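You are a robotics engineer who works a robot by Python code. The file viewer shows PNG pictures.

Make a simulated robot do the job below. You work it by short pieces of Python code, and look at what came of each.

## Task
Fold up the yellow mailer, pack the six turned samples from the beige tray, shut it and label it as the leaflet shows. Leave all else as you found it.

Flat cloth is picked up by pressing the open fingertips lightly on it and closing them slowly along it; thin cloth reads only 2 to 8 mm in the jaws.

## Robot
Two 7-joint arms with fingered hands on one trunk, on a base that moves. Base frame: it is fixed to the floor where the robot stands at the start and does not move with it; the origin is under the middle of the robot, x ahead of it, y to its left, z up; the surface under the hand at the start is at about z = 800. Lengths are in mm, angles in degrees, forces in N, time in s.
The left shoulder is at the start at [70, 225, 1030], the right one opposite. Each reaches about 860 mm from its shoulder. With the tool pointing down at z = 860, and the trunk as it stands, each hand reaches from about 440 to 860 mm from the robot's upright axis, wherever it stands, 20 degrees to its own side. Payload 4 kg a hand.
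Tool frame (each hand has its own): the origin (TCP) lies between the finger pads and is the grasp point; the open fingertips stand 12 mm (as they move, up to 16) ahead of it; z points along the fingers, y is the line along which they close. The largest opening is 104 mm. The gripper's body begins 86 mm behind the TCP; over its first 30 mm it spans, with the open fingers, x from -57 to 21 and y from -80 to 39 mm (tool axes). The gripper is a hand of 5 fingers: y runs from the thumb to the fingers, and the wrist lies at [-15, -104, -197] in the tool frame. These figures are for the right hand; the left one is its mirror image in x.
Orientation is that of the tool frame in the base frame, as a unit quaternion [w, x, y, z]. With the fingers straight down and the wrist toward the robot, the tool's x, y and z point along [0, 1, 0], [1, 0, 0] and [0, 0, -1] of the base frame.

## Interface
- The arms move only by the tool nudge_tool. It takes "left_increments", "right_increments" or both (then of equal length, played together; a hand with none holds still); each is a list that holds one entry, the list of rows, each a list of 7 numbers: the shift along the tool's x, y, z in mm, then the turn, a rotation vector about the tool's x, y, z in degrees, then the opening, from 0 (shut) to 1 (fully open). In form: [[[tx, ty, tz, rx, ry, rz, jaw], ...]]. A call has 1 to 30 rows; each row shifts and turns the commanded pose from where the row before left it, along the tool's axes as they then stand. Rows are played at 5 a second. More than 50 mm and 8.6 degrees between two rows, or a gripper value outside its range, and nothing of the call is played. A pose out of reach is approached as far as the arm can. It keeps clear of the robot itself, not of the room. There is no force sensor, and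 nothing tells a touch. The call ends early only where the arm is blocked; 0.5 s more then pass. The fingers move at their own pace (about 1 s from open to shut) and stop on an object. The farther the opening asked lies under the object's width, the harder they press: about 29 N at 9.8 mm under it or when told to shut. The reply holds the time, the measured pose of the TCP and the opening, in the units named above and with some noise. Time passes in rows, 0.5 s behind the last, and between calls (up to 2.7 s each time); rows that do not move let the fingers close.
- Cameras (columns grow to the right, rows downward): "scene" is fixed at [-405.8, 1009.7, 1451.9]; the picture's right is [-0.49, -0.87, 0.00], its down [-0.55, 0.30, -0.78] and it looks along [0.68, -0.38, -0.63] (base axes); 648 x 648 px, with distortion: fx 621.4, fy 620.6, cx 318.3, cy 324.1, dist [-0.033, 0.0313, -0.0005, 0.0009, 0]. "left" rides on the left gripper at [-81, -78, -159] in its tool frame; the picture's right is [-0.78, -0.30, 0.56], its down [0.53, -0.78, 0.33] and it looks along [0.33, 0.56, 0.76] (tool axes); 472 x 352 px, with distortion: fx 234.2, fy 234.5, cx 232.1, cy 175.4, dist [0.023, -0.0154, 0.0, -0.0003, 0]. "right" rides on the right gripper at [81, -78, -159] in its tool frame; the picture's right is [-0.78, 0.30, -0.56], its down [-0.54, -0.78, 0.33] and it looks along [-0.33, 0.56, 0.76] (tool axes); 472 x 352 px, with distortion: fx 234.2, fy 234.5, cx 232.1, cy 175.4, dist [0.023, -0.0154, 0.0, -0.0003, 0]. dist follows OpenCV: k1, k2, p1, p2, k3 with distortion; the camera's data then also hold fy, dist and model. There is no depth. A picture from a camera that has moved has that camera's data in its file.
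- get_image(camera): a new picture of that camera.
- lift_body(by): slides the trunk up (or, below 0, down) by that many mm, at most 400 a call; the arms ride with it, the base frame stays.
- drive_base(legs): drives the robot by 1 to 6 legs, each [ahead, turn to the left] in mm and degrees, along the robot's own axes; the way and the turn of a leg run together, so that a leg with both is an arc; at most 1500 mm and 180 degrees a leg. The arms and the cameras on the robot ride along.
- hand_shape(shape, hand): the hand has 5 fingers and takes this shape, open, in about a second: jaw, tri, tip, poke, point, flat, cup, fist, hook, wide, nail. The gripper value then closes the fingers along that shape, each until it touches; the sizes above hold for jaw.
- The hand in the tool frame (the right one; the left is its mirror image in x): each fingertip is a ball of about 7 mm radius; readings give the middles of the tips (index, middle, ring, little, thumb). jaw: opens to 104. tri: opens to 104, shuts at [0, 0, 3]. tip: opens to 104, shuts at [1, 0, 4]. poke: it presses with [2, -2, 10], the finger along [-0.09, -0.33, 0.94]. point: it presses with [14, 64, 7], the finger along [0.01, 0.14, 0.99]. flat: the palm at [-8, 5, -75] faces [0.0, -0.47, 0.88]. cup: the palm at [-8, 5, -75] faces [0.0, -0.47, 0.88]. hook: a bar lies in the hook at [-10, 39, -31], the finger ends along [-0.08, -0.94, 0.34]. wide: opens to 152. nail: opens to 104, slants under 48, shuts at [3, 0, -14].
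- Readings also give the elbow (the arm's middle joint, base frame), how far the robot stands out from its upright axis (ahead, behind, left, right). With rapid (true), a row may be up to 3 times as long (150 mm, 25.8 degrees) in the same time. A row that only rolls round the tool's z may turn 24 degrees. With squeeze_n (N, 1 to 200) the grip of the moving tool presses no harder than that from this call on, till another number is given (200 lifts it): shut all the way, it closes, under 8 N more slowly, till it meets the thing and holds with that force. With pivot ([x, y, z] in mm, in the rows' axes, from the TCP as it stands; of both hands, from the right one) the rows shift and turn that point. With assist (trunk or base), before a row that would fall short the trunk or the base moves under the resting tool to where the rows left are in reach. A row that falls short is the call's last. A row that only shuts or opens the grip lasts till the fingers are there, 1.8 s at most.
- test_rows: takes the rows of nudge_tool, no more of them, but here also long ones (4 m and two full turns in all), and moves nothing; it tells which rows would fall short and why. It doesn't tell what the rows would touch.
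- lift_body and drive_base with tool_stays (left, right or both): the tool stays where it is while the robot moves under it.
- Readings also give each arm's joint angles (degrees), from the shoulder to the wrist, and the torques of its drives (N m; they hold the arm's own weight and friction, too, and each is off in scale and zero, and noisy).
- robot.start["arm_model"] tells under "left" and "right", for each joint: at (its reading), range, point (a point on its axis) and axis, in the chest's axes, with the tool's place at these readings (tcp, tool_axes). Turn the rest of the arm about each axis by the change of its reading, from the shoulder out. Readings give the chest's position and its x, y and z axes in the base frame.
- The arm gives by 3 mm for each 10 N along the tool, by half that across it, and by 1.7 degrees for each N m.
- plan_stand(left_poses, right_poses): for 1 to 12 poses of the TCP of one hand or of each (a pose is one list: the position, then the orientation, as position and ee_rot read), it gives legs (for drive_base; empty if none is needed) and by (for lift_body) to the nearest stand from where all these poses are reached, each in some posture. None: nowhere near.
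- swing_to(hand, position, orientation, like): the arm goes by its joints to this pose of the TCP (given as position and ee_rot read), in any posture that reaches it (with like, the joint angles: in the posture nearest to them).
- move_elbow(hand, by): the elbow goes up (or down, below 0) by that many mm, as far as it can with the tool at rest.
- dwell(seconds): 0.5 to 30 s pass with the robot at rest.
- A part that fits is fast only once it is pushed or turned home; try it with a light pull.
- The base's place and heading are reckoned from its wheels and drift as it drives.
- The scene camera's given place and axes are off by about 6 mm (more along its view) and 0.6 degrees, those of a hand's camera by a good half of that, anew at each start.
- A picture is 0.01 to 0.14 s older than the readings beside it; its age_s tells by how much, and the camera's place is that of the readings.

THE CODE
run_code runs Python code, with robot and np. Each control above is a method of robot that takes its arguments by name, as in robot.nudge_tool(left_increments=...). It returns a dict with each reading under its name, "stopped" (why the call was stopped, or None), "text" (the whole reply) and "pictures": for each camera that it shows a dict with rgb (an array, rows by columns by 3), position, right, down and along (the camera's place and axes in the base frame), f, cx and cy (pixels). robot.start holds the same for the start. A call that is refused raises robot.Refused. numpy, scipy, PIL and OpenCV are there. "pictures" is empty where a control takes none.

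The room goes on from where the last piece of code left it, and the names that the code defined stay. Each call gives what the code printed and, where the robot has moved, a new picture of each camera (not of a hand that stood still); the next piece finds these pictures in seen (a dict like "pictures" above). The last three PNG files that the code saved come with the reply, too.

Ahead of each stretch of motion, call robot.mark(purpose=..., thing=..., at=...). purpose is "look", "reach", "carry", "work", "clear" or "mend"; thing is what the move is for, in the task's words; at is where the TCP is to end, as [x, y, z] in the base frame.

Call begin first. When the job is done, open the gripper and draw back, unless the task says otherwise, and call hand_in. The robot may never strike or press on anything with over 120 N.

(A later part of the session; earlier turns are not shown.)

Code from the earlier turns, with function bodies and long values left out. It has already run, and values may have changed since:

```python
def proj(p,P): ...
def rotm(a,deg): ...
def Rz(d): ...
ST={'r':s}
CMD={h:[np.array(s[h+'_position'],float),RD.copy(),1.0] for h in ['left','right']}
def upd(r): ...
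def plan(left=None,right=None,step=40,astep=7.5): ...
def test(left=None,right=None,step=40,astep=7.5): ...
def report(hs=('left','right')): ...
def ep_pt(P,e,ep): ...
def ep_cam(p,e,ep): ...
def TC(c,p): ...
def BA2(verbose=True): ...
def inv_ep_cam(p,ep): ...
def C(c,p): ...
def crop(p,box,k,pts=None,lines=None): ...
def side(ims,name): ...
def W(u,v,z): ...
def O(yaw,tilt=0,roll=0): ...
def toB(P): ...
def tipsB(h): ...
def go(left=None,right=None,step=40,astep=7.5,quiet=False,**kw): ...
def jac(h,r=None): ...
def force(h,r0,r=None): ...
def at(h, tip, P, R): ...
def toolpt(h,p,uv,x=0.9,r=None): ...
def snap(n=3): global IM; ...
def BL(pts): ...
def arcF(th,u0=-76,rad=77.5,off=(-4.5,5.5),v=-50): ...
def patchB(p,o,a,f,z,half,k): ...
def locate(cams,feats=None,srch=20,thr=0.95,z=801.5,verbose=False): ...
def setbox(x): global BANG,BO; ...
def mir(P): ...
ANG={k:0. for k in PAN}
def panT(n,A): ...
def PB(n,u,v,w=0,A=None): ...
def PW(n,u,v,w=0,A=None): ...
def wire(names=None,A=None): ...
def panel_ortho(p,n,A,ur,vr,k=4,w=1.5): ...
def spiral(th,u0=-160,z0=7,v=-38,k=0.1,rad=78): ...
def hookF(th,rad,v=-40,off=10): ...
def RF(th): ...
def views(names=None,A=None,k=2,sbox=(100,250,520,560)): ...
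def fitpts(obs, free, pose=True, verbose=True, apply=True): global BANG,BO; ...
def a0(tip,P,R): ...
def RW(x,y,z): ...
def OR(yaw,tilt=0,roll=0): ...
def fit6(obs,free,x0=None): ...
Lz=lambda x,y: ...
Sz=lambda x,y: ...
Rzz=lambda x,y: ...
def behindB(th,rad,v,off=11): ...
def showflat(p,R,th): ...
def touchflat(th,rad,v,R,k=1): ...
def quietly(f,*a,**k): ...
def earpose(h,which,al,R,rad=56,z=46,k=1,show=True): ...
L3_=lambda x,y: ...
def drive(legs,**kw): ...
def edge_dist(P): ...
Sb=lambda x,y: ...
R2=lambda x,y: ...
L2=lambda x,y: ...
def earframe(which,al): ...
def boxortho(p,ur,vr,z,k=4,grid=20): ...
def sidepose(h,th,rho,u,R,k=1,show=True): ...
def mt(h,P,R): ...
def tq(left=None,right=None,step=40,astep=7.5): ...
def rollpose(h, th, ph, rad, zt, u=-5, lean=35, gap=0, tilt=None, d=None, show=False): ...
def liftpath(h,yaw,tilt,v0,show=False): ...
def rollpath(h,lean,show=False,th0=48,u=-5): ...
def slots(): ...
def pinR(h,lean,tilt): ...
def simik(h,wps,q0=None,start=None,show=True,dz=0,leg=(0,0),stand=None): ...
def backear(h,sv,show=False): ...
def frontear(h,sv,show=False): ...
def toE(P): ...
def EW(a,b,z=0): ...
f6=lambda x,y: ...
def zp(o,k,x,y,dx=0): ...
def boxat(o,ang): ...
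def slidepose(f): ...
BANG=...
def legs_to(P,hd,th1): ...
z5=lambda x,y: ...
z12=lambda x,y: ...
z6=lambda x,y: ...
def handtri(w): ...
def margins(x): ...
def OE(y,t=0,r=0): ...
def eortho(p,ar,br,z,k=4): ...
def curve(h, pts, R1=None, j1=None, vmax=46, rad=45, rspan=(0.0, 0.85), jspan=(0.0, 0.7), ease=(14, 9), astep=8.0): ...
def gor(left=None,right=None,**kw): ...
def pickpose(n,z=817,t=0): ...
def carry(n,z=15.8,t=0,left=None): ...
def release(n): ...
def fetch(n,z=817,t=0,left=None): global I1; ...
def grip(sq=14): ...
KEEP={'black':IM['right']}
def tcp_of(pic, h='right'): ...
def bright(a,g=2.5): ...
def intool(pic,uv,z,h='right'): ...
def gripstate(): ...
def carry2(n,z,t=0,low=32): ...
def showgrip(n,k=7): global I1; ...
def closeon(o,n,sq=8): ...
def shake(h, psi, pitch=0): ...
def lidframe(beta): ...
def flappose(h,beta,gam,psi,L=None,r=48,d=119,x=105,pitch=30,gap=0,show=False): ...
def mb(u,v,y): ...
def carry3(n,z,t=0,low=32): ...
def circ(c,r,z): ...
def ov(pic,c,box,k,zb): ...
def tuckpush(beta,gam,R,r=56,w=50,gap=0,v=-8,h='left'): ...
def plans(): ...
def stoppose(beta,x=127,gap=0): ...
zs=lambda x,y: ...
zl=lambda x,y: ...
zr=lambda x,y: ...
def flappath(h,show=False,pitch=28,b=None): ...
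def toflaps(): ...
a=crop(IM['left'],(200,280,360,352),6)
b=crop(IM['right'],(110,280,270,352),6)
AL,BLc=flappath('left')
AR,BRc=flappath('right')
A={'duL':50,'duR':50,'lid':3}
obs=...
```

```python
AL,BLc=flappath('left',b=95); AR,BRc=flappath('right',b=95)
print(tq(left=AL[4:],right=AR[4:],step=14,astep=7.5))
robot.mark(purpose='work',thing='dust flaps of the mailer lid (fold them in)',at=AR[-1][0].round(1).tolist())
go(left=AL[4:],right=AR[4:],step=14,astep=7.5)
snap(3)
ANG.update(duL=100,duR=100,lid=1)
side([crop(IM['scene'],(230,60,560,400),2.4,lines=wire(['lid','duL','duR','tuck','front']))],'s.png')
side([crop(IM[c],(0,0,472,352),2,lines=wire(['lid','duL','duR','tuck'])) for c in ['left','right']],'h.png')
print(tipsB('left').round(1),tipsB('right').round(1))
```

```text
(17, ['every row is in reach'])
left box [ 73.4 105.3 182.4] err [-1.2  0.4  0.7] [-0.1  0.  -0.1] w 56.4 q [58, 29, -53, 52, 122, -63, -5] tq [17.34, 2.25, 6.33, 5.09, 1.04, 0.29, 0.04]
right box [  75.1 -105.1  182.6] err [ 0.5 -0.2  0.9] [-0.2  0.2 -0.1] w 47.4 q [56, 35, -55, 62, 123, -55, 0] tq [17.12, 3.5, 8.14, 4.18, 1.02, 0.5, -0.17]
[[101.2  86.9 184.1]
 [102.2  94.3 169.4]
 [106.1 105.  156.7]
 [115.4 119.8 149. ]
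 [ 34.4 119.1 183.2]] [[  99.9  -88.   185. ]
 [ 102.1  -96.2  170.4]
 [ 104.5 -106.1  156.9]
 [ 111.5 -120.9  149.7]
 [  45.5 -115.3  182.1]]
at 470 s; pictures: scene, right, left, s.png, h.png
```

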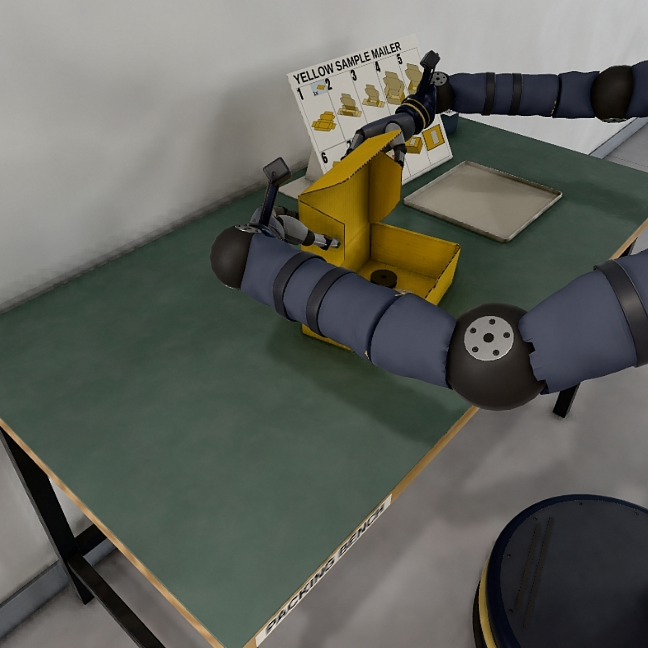

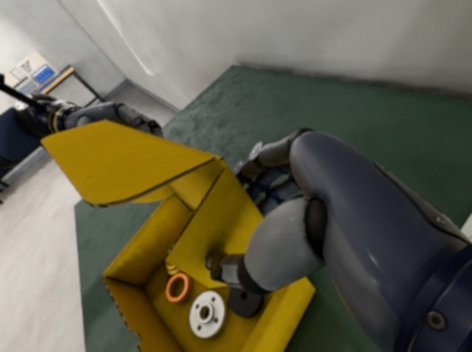

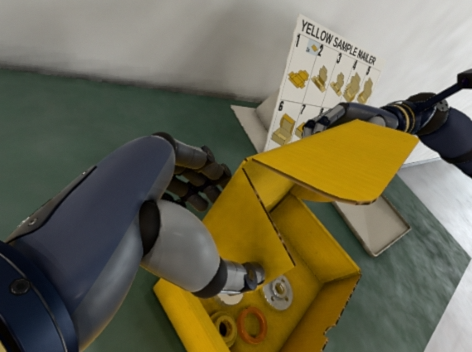

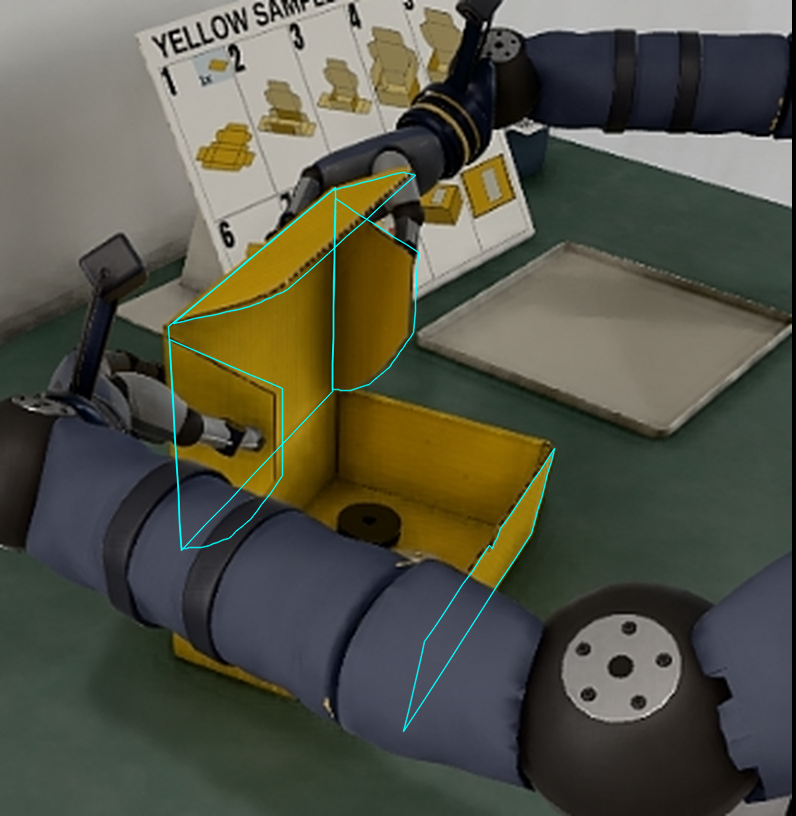

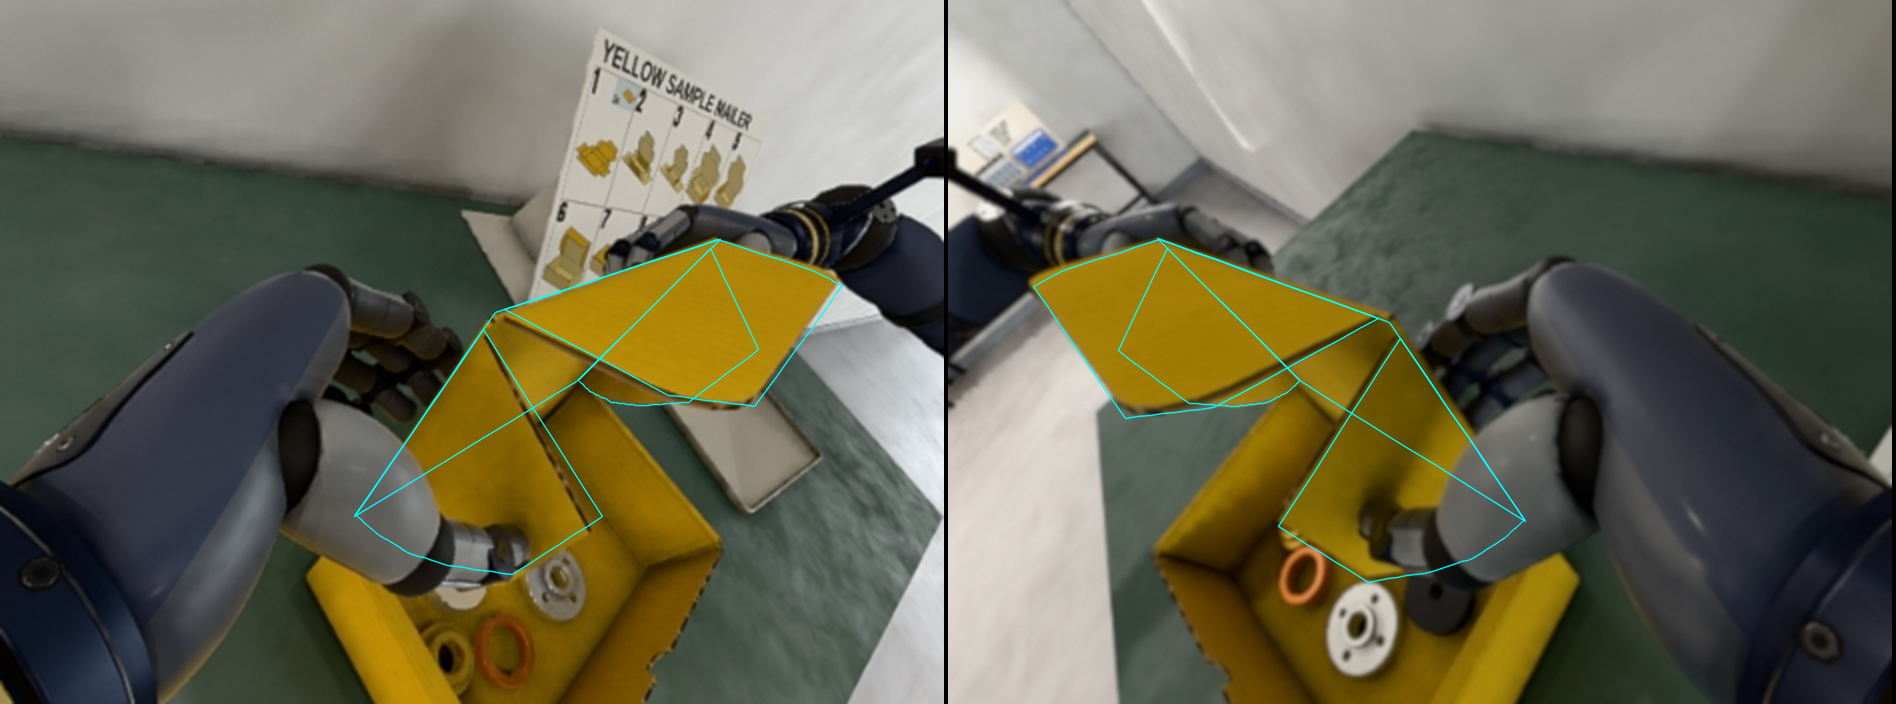

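```python
def lidrows(h,bs):
    sh=Rz(BANG)@[0,-4.0 if h=='left' else 0,0]
    out=[]
    for bb in bs:
        xx=np.interp(bb,[33,40,50,65,80,93],[112,110,108,105,102,100])
        p,R,j=flappose(h,bb,101,113,d=63,r=47,x=xx,pitch=28)
        out.append((p+sh,R,CMD[h][2]))
    return out
bs=[90,85,79,73,67,62,57,53]
wl,wr=lidrows('left',bs),lidrows('right',bs)
print(tq(left=wl,right=wr,step=20,astep=7.5))
robot.mark(purpose='work',thing='mailer lid (bring it down with the dust flaps held in)',at=wr[-1][0].round(1).tolist())
go(left=wl,right=wr,step=20,astep=7.5)
snap(3)
ANG.update(duL=100,duR=100,lid=94-53)
side([crop(IM['scene'],(230,60,560,400),2.4,lines=wire(['lid','duL','duR','tuck','front']))],'s.png')
side([crop(IM[c],(0,0,472,352),2,lines=wire(['lid','duL','duR','tuck','spL','spR'])) for c in ['left','right']],'h.png')
print(tipsB('left').round(1),tipsB('right').round(1))
```

```text
(8, ['every row is in reach'])
left box [  7.2 102.  157.2] err [-0.2  1.   1.1] [ 0.3 -0.   0. ] w 31.4 q [32, 38, -37, 82, 124, -43, -43] tq [12.19, 4.24, 5.13, 5.41, 0.65, -0.3, -0.06]
right box [   8.3 -106.6  156.1] err [ 0.9 -1.6 -0. ] [-0.2  0.  -0.3] w 47.7 q [28, 41, -37, 88, 124, -36, -41] tq [12.25, 5.05, 7.36, 4.93, 0.85, 0.04, -0.2]
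[[ 20.2  86.9 171. ]
 [ 28.8  96.  158.1]
 [ 36.3 107.7 149. ]
 [ 48.2 123.  149.2]
 [-10.4 110.6 142.5]] [[  26.8  -88.8  174.4]
 [  39.5  -95.5  165.2]
 [  50.  -105.3  157.9]
 [  61.2 -122.   156.2]
 [ -14.3 -115.9  137.5]]
at 472 s; pictures: scene, right, left, s.png, h.png
```

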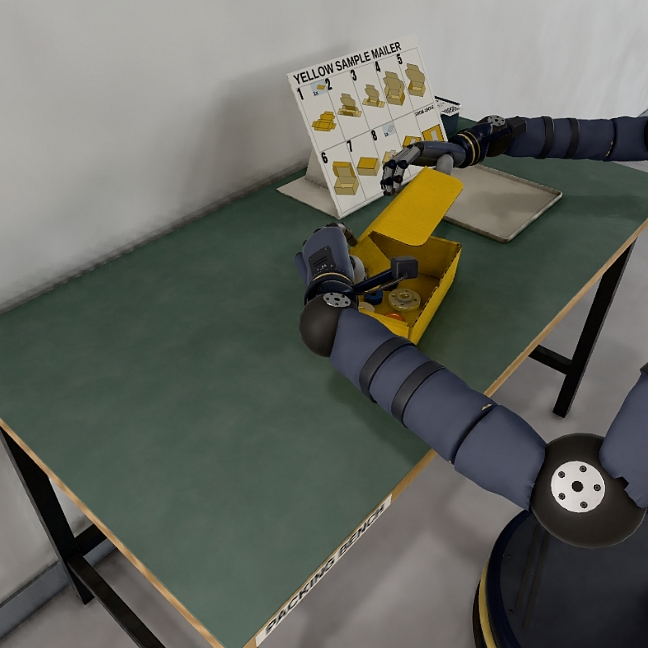

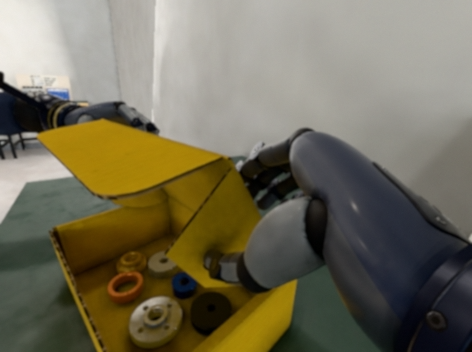

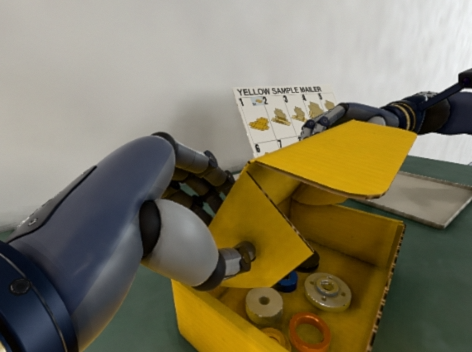

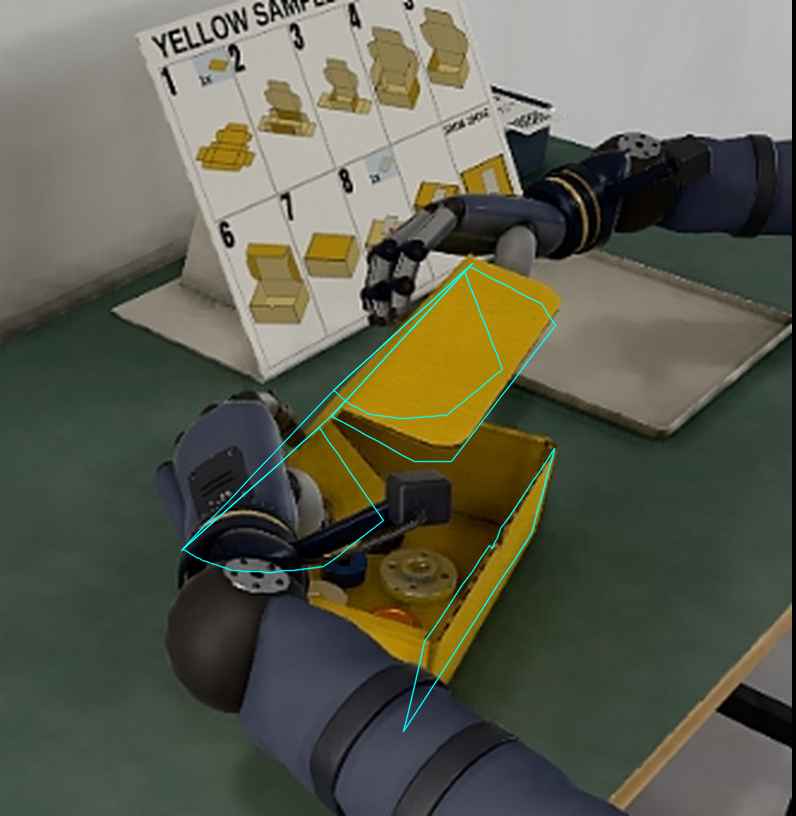

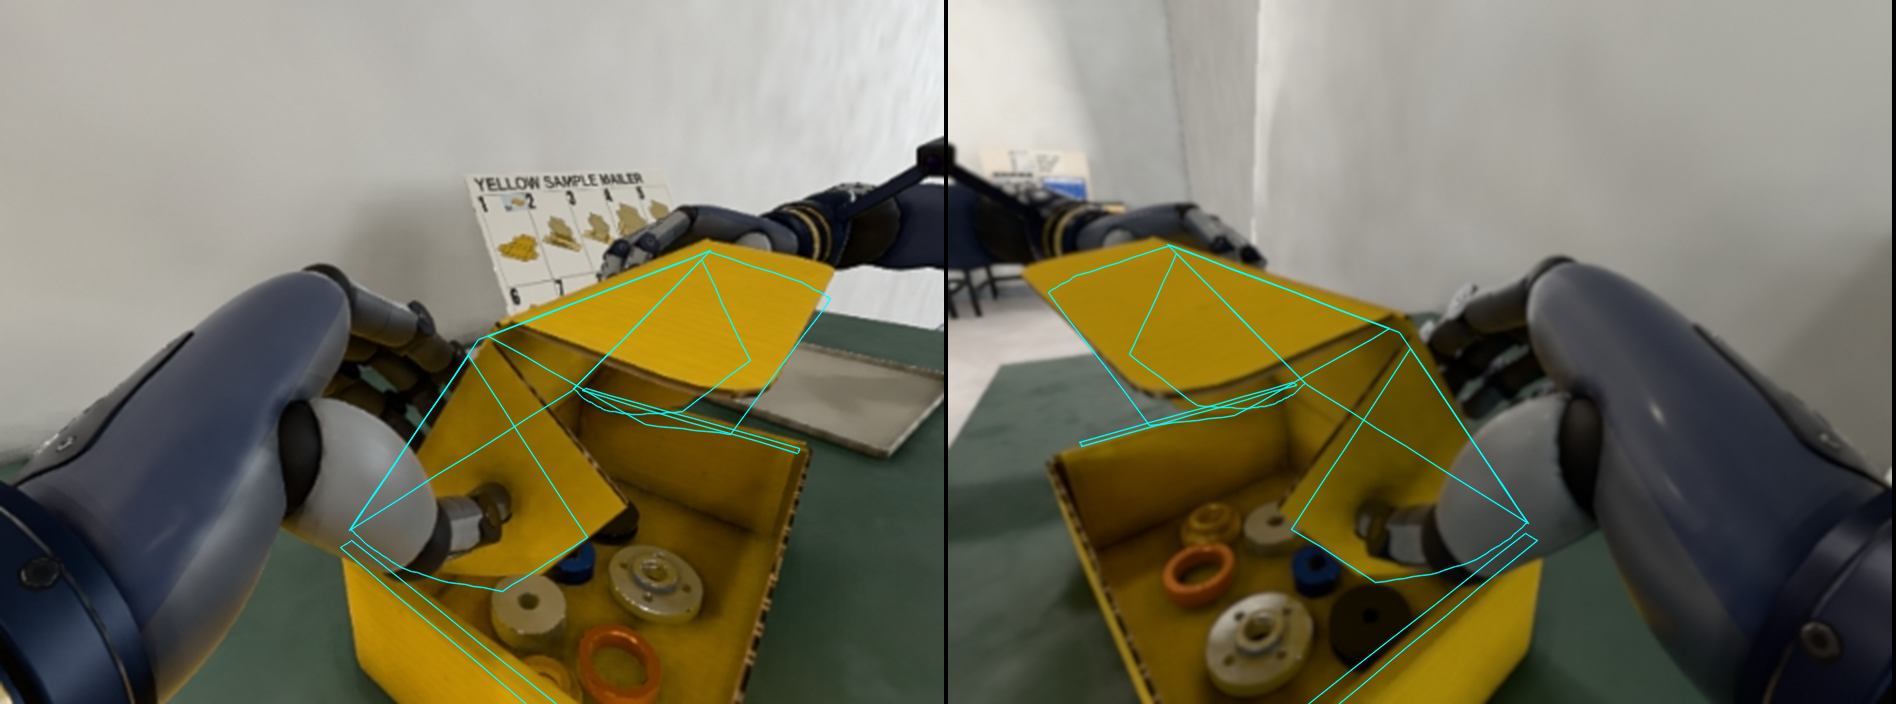

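```python
R2=lambda x,y: np.array([x-948+.5,y+.5])/2-.5
L2=lambda x,y: np.array([x+.5,y+.5])/2-.5
obs=[('left','front',-159,-125,0,L2(810,447)),('left','lid',320,117,0,L2(497,324)),('left','lid',320,-117,0,L2(708,240)),('left','duL',289,186,0,L2(627,510)),
     ('right','front',-159,125,0,R2(1047,462)),('right','lid',320,-117,0,R2(1404,316)),('right','lid',320,117,0,R2(1153,238)),('right','duR',289,-186,0,R2(1281,505)),
     ('scene','front',-159,-125,0,zp((230,60),2.4,553,449)),('scene','lid',320,-117,0,zp((230,60),2.4,472,256)),('scene','lid',320,117,0,zp((230,60),2.4,341,407))]
x=fitpts(obs,['lid','duL','duR'],apply=True)
side([crop(IM['scene'],(280,140,490,370),4,lines=wire(['lid','duL','duR','tuck','front','spL','spR']))],'s.png')
side([crop(IM[c],(0,0,472,352),2,lines=wire(['lid','duL','duR','tuck','spL','spR','front'])) for c in ['left','right']],'h.png')
print(tipsB('left').round(1),tipsB('right').round(1)); report()
print(ST['r']['text'])
```

```text
shift [-9.3 -0.5] turn 2.32 {'lid': 38.0, 'duL': 108.1, 'duR': 105.4} res [5.7, 4.2, 0.2, 2.2, 0.1, 1.3, -0.3, -0.1, -3.5, -1.4, 0.9, 0.4, 0.7, -0.4, 0.6, -0.2, 3.6, -0.8, -0.9, -0.1, -0.5, 3.3]
[[ 32.9  86.1 171. ]
 [ 41.9  94.8 158.1]
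 [ 49.9 106.2 149. ]
 [ 62.4 121.  149.2]
 [  3.4 111.  142.5]] [[  32.4  -89.7  174.4]
 [  44.9  -96.9  165.2]
 [  55.  -107.1  157.9]
 [  65.5 -124.3  156.2]
 [  -9.7 -115.1  137.5]]
left box [ 20.6 101.7 157.2] err [-0.1  1.   1.1] [ 0.3 -0.   0. ] w 31.4 q [32, 38, -37, 82, 124, -43, -43] tq [12.19, 4.24, 5.13, 5.41, 0.65, -0.3, -0.06]
right box [  13.3 -106.7  156.1] err [ 0.9 -1.7 -0. ] [-0.2  0.  -0.3] w 47.7 q [28, 41, -37, 88, 124, -36, -41] tq [12.25, 5.05, 7.36, 4.93, 0.85, 0.04, -0.2]
clock: 471.8
left_position: [216.3, 602.6, 957.2]
left_ee_rot: [0.451, 0.682, 0.573, -0.055]
left_gripper_width: 31.4
left_shape: jaw
left_fingertips: [[-6.0, 23.1, 4.2], [11.5, 18.7, 4.5], [27.1, 14.6, 0.4], [41.7, 17.4, -12.0], [0.5, -24.4, 1.5]]
left_joint angles: [31.8, 37.5, -36.7, 82.2, 124.2, -43.4, -43.3]
left_joint torques: [12.19, 4.24, 5.13, 5.41, 0.65, -0.3, -0.06]
left_elbow: [-254.2, 661.5, 1011.5]
right_position: [329.4, 427.4, 956.1]
right_ee_rot: [-0.289, 0.119, 0.883, 0.352]
right_gripper_width: 47.7
right_shape: jaw
right_fingertips: [[6.2, 30.6, 3.9], [-10.8, 32.3, 4.0], [-26.5, 32.2, 0.5], [-42.4, 33.1, -12.0], [0.2, -30.6, 3.1]]
right_joint angles: [28.2, 41.3, -36.8, 88.3, 124.5, -36.0, -41.3]
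right_joint torques: [12.25, 5.05, 7.36, 4.93, 0.85, 0.04, -0.2]
right_elbow: [216.7, -49.1, 1015.8]
left joints allow a turn about the tool's z of: [90.0, -20.0]
right joints allow a turn about the tool's z of: [20.0, -140.0]
trunk travel left (down, up): [-729.0, 211.0]
robot x, y, heading: [-202.4, 188.7, 34.9]
stands out: [643.0, 270.0, 496.0, 514.0]
chest position: [-199.7, 191.3, 1234.4]
chest axes: [[0.8192, 0.5735, 0.0001], [-0.5735, 0.8192, 0.0], [-0.0001, 0.0, 1.0]]
at 472 s; pictures: s.png, h.png
```

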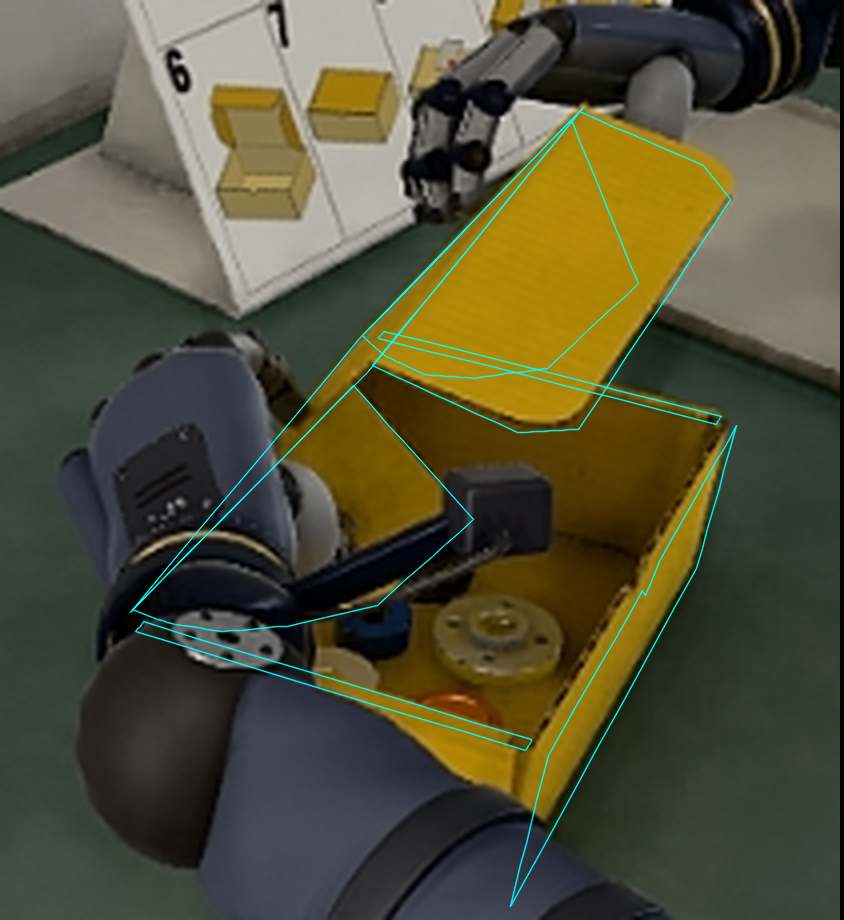

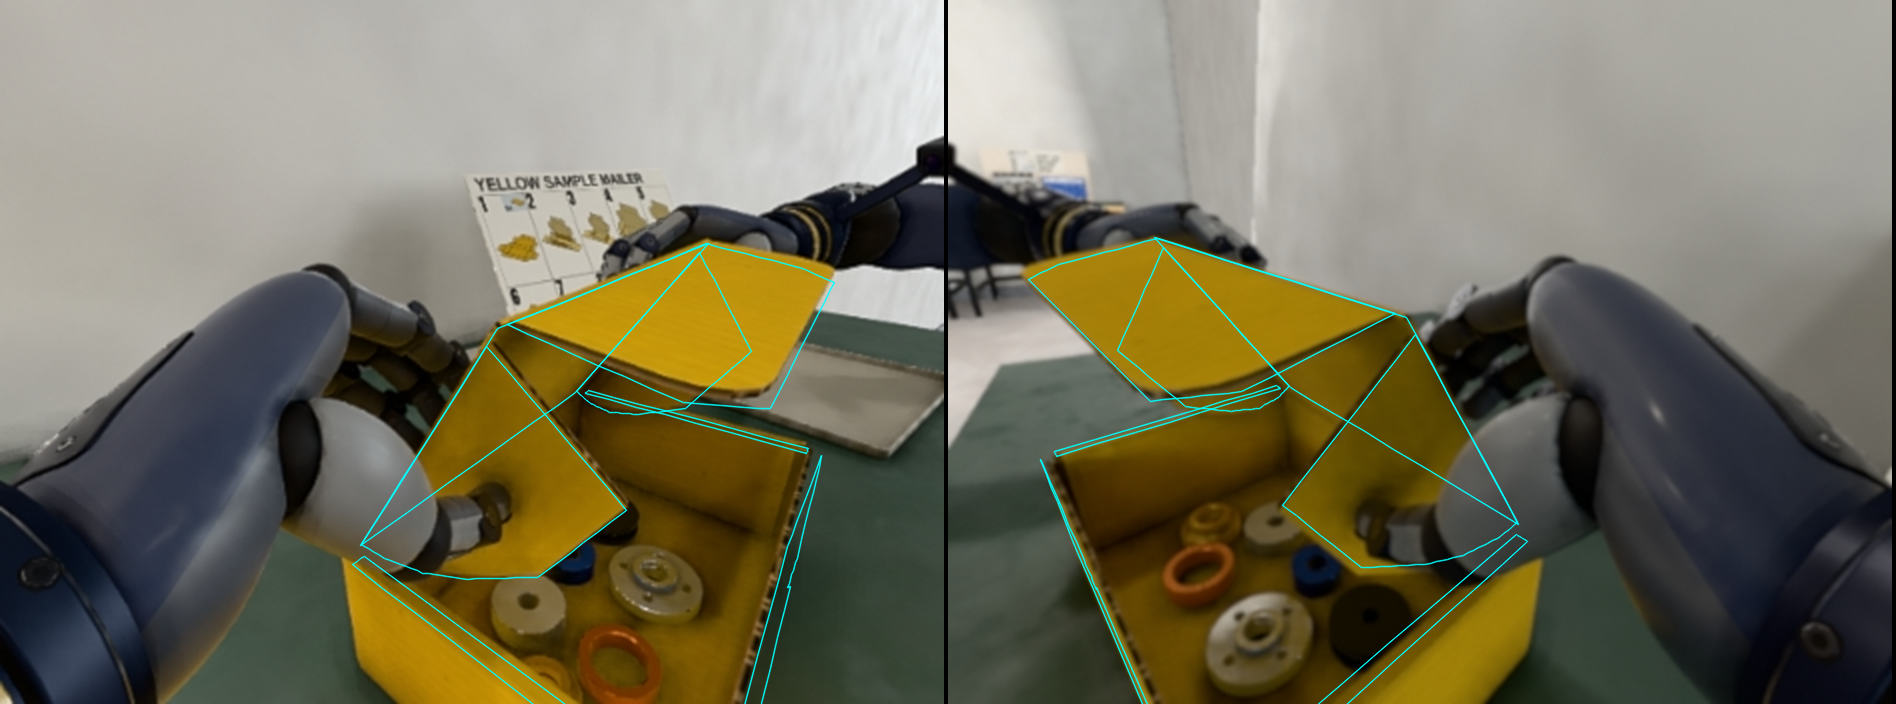

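```python
obs+= [('left','tuck',392,95,0,L2(755,394)),('right','tuck',392,-95,0,R2(1160,393)),('left','front',-159,-11,0,L2(775,568))][:2]
obs+= [('left','outL',82.5,127.5,0,L2(359,665)),('right','outR',82.5,-127.5,0,R2(1531,643))]
x=fitpts(obs,['lid','duL','duR','front','back','tuck'],apply=True)
side([crop(IM[c],(0,0,472,352),2,lines=wire(['lid','duL','duR','tuck','spL','spR','front','outL','outR'])) for c in ['left','right']],'h.png')
beta=180-ANG['back']-ANG['lid']; print(beta,ANG)
H,ex,nb=lidframe(beta); print(H)
for h in ('left','right'):
    T=tipsB(h)-H; print(h,np.c_[T@ex,T@nb,T[:,1]].round(1).tolist())
```

```text
shift [ 7.3 -2.1] turn -0.02 {'lid': 32.0, 'duL': 105.3, 'duR': 105.1, 'front': 84.0, 'back': 91.5, 'tuck': 67.3} res [1.1, 2.4, 0.7, -0.5, -0.2, 0.3, -0.5, -0.1, 1.9, -2.1, 4.4, -0.8, 2.1, -1.1, 2.8, -0.5, 1.0, -2.0, -1.1, -1.3, -0.7, 1.8, 7.2, 1.0, -2.9, 0.2, -0.2, -0.3, -2.9, -0.5]
56.527906397626325 {'base': 0.0, 'front': np.float64(84.0490715761077), 'back': np.float64(91.46748228145965), 'lid': np.float64(32.00461132091402), 'tuck': np.float64(67.32527946651291), 'feL': 90, 'beL': 90, 'outL': 90, 'spL': 90, 'inL': 90, 'duL': np.float64(105.32292607801251), 'feR': 90, 'beR': 90, 'outR': 90, 'spR': 90, 'inR': 90, 'duR': np.float64(105.12261753016944)}
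[78.97684181  0.         79.97408962]
left [[105.4, 5.7, 88.1], [89.7, 6.0, 96.9], [77.7, 7.7, 108.3], [70.9, 18.2, 123.1], [98.0, -34.7, 113.0]]
right [[108.5, 7.2, -87.7], [93.9, 12.5, -94.9], [82.2, 16.8, -105.0], [75.1, 24.8, -122.2], [100.9, -48.3, -113.0]]
at 472 s; pictures: h.png
```

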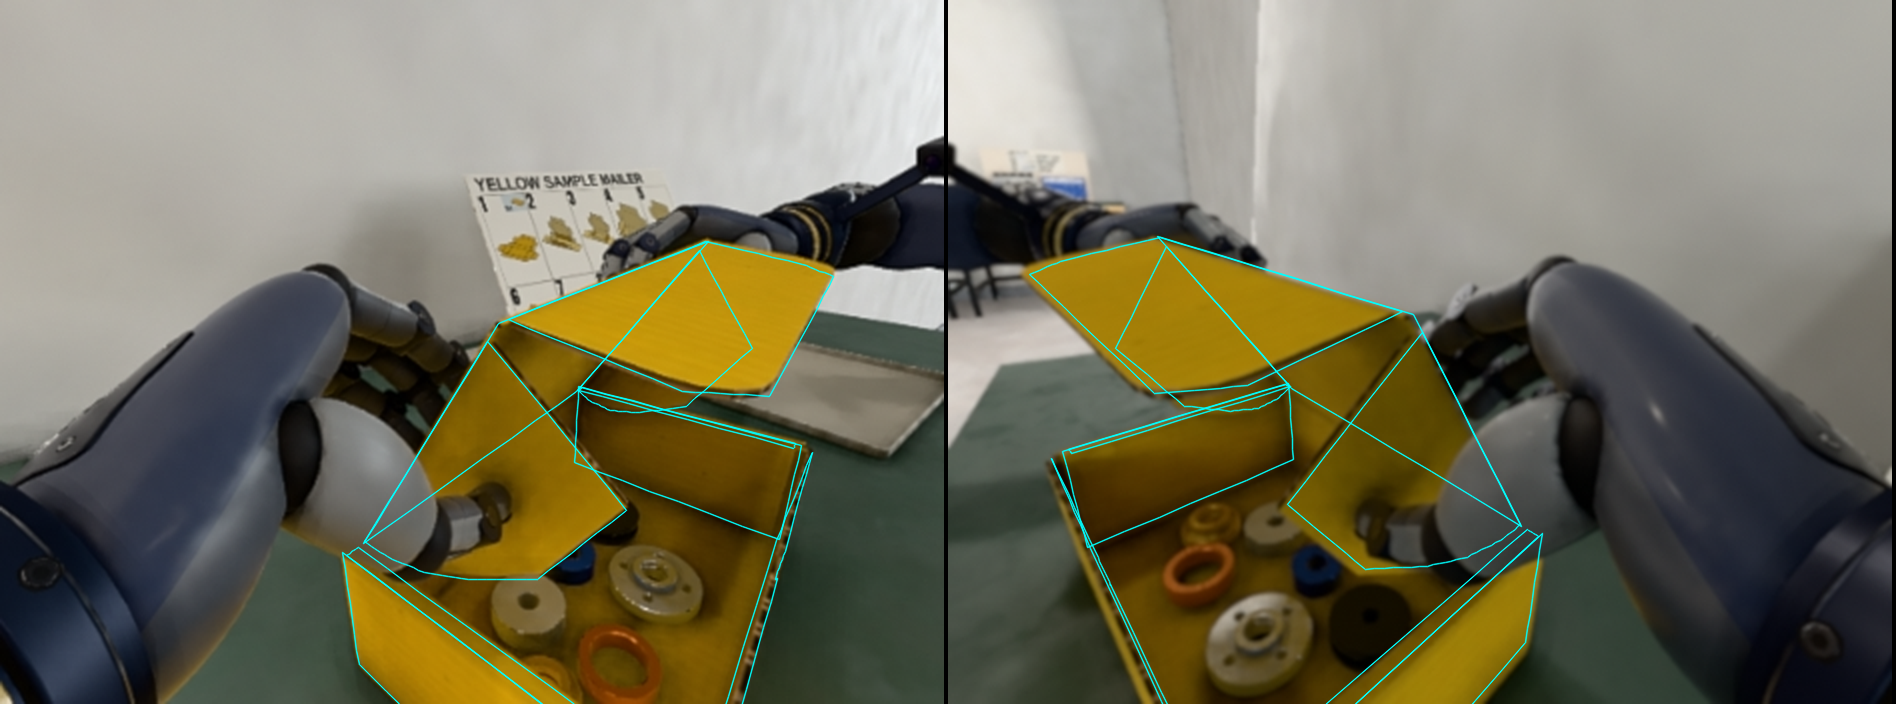

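```python
def abouthinge(pose,b0,b1,slide=0):
    # carry a pose along with the lid from opening b0 to b1
    H,ex,nb=lidframe(b1); Hw=W(*H); Rr=Rz(BANG)@rotm([0,1,0],b1-b0)@Rz(BANG).T
    p,R,j=pose; return (Hw+Rr@(p-Hw)+Rz(BANG)@ex*slide,Rr@R,j)
bs=[53,49,44.5,40,36.5,34]
wl=[abouthinge(CMD['left'],beta,b,4*(i+1)/6) for i,b in enumerate(bs)]; wr=[abouthinge(CMD['right'],beta,b,5*(i+1)/6) for i,b in enumerate(bs)]
print([toB(w[0]).round().tolist() for w in wr])
print(tq(left=wl,right=wr))
robot.mark(purpose='work',thing='mailer lid (bring it down with the dust flaps held in)',at=wr[-1][0].round(1).tolist())
go(left=wl,right=wr)
snap(3)
ANG.update(lid=180-ANG['back']-34)
side([crop(IM['scene'],(280,140,490,370),4,lines=wire(['lid','tuck','front','spL','spR']))],'s.png')
side([crop(IM[c],(0,0,472,352),2,lines=wire(['lid','duL','duR','tuck','spL','spR','front'])) for c in ['left','right']],'h.png')
print(tipsB('left').round(1),tipsB('right').round(1))
```

```text
[[0.0, -103.0, 152.0], [-5.0, -103.0, 147.0], [-11.0, -103.0, 141.0], [-16.0, -103.0, 134.0], [-20.0, -103.0, 129.0], [-23.0, -103.0, 125.0]]
(6, ['every row is in reach'])
left box [-14.9 105.5 128. ] err [-0.8  2.8  0.6] [0.1 0.  0.2] w 32.2 q [18, 32, -25, 84, 129, -47, -76] tq [9.14, 5.32, 3.76, 6.62, 0.46, -0.49, -0.03]
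right box [ -21.8 -105.2  125. ] err [ 0.8 -2.2  0.2] [-0.1  0.2  0.1] w 48.9 q [13, 32, -22, 88, 130, -43, -77] tq [9.9, 4.67, 5.52, 6.66, 1.07, -0.52, -0.08]
[[ -8.2  89.2 147.1]
 [  4.8  98.8 137.6]
 [ 15.3 110.1 131.6]
 [ 26.8 125.  136.5]
 [-25.2 114.8 107.9]] [[ -11.2  -88.1  149.2]
 [   3.9  -95.2  145.4]
 [  16.1 -105.2  142.5]
 [  26.6 -122.3  145. ]
 [ -37.4 -115.    97.3]]
at 473 s; pictures: scene, right, left, s.png, h.png
```

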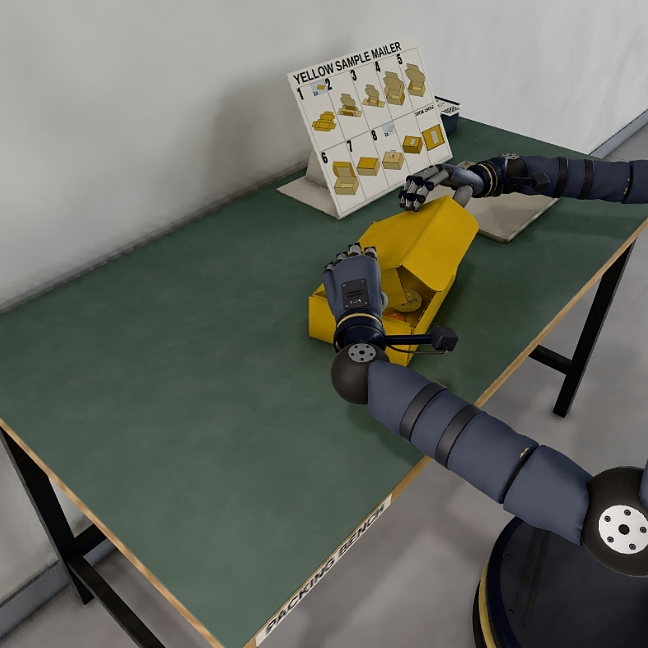

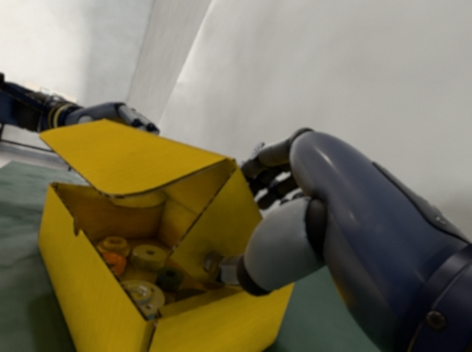

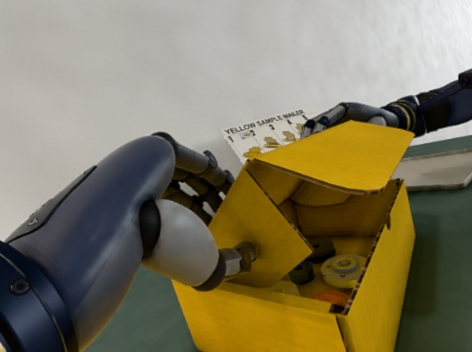

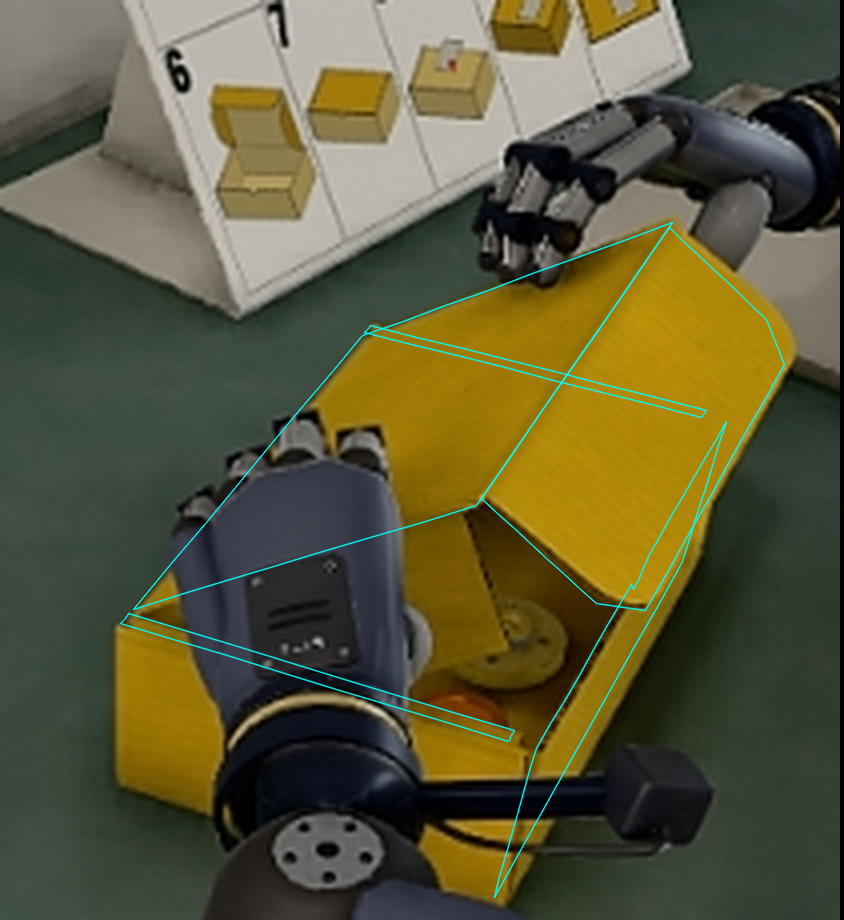

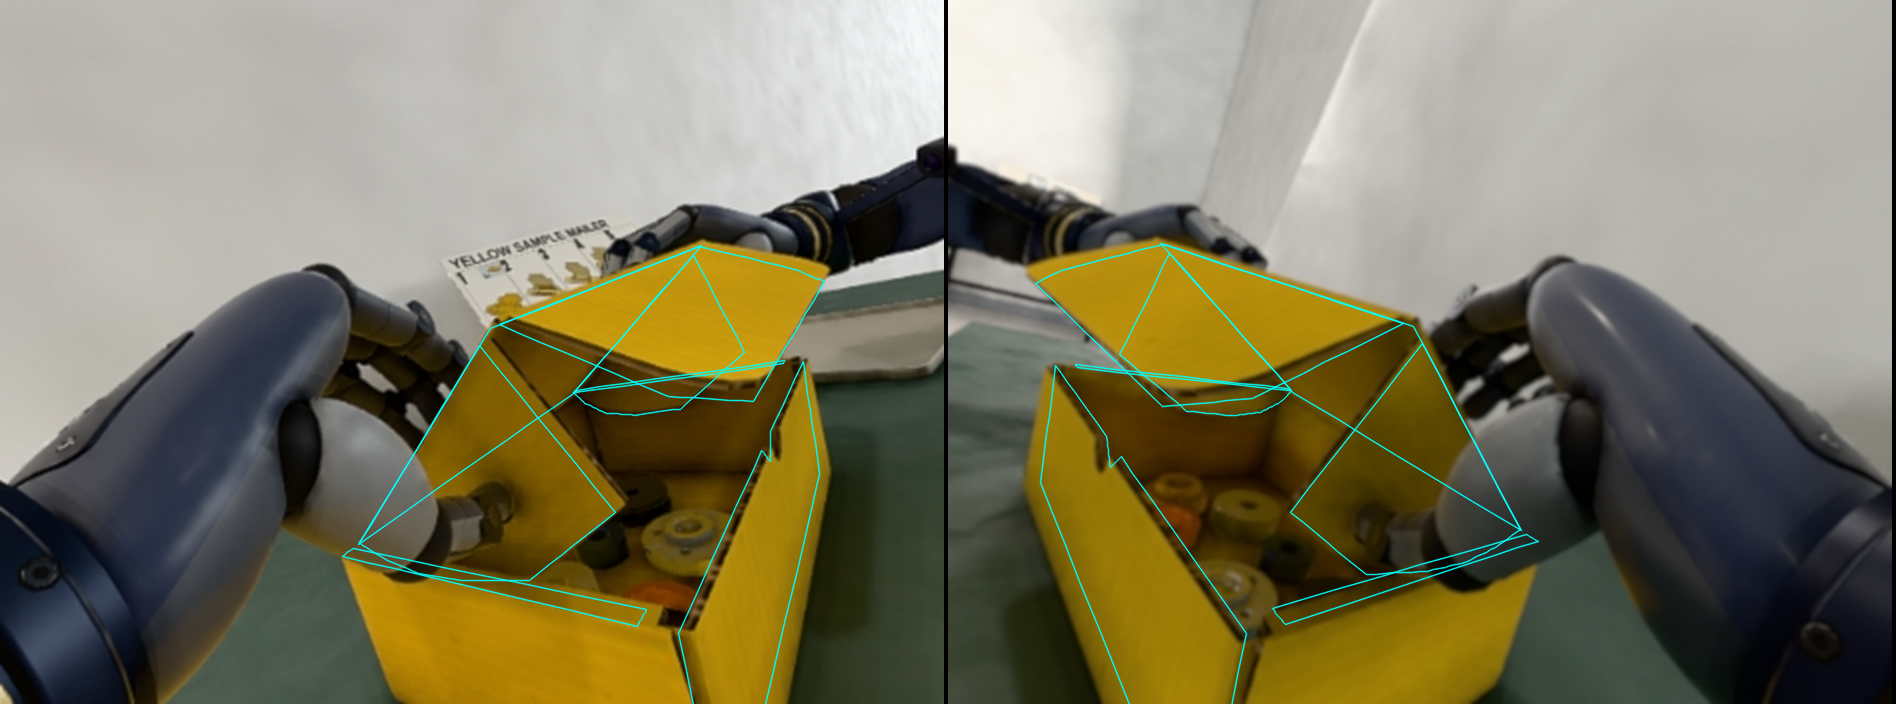

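```python
S4=lambda x,y: zp((280,140),4,x,y)
obs=[('left','front',-159,125,0,L2(692,629)),('left','front',-159,-125,0,L2(806,358)),('left','base',-82.5,-127.5,0,L2(830,470)),('left','outL',-82.5,207.5,-1.5,L2(673,629)),
 ('left','lid',320,117,0,L2(497,320)),('left','lid',320,-117,0,L2(704,240)),('left','duL',289,186,0,L2(625,505)),
 ('right','front',-159,125,0,R2(1047,367)),('right','base',-82.5,127.5,0,R2(1024,485)),('right','outR',-82.5,-207.5,-1.5,R2(1259,640)),
 ('right','lid',320,-117,0,R2(1409,319)),('right','lid',320,117,0,R2(1159,238)),('right','duR',289,-186,0,R2(1287,503)),
 ('scene','outL',82.5,127.5,-1.5,S4(116,783)),('scene','outL',82.5,207.5,-1.5,S4(116,628)),('scene','lid',320,117,0,S4(478,503)),('scene','lid',320,-117,0,S4(675,221))]
x=fitpts(obs,['lid','duL','duR','front','back'],apply=True)
beta=180-ANG['back']-ANG['lid']; print(beta); H,ex,nb=lidframe(beta); print(H, PB('front',-159,0))
side([crop(IM[c],(0,0,472,352),2,lines=wire(['lid','duL','duR','tuck','spL','spR','front','outL','outR'])) for c in ['left','right']],'h.png')
print(toB([*ST['r']['robot x, y, heading'][:2],800]),BANG)
def tuckpose(beta,gam,r=38,gapf=0.5,gapt=0,w=44,v=-8,h='right',show=False):
    # rigid hand: thumb ball on the tuck's outer face, fingertips on the lid's top
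    H,ex,nb=lidframe(beta); g=np.radians(gam); td=np.cos(g)*ex-np.sin(g)*nb; tn=np.sin(g)*ex+np.cos(g)*nb
    T=H+160*ex+r*td+(8.5+gapt)*tn; d=w+15
    dn=8.5+gapf-(T-H)@nb; dx=np.sqrt(d*d-dn*dn); y=(dn*nb-dx*ex)/d
    R=O(0,np.degrees(np.arctan2(y[2],y[0])))
    if show: print('thumb',T.round(1),'fingers x',round((T-H)@ex-dx),'tilt',round(np.degrees(np.arctan2(y[2],y[0])),1),'tip',(H+160*ex+71*td).round(1))
    return (at(h,[0,-d/2-0.5,3],W(*(T+[0,v,0])),R),R,w/104)
for b,g in [(45,67),(45,90),(40,107),(30,107),(26,107),(22,107),(18,104)]: tuckpose(b,g,w=50,show=True)
```

```text
shift [-6.2 -1.5] turn 0.18 {'lid': 55.7, 'duL': 105.0, 'duR': 107.3, 'front': 86.6, 'back': 89.4} res [0.0, 0.7, 0.6, 0.6, 1.6, 0.0, -0.2, 0.9, -0.2, -0.4, -0.2, 0.6, -0.3, -0.1, 1.4, -1.1, -0.2, -1.2, 1.3, -0.7, 3.3, 0.8, -0.5, 0.5, -1.1, 0.3, 2.5, -0.4, 2.8, -1.1, 1.6, -0.7, 0.7, -0.9]
34.85439577531508
[81.78244133  0.         79.99612513] [-85.65903836   0.          78.86073055]
[-560.66067851    6.34481842    0.        ] 35.008281482012556
thumb [-69.8   0.  186.8] fingers x 132 tilt -6.3 tip [-97.2   0.  166.5]
thumb [-64.2   0.  172.3] fingers x 124 tilt 1.3 tip [-81.6   0.  142.9]
thumb [-63.5   0.  151.2] fingers x 113 tilt 7.4 tip [-68.5   0.  117.5]
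thumb [-73.6   0.  124.9] fingers x 113 tilt 17.4 tip [-72.8   0.   90.8]
thumb [-76.4   0.  113.9] fingers x 113 tilt 21.4 tip [-73.1   0.   80. ]
thumb [-78.3   0.  102.8] fingers x 113 tilt 25.4 tip [-72.8   0.   69.2]
thumb [-81.5   0.   92.1] fingers x 115 tilt 29.5 tip [-75.3   0.   58.6]
at 473 s; pictures: h.png
```

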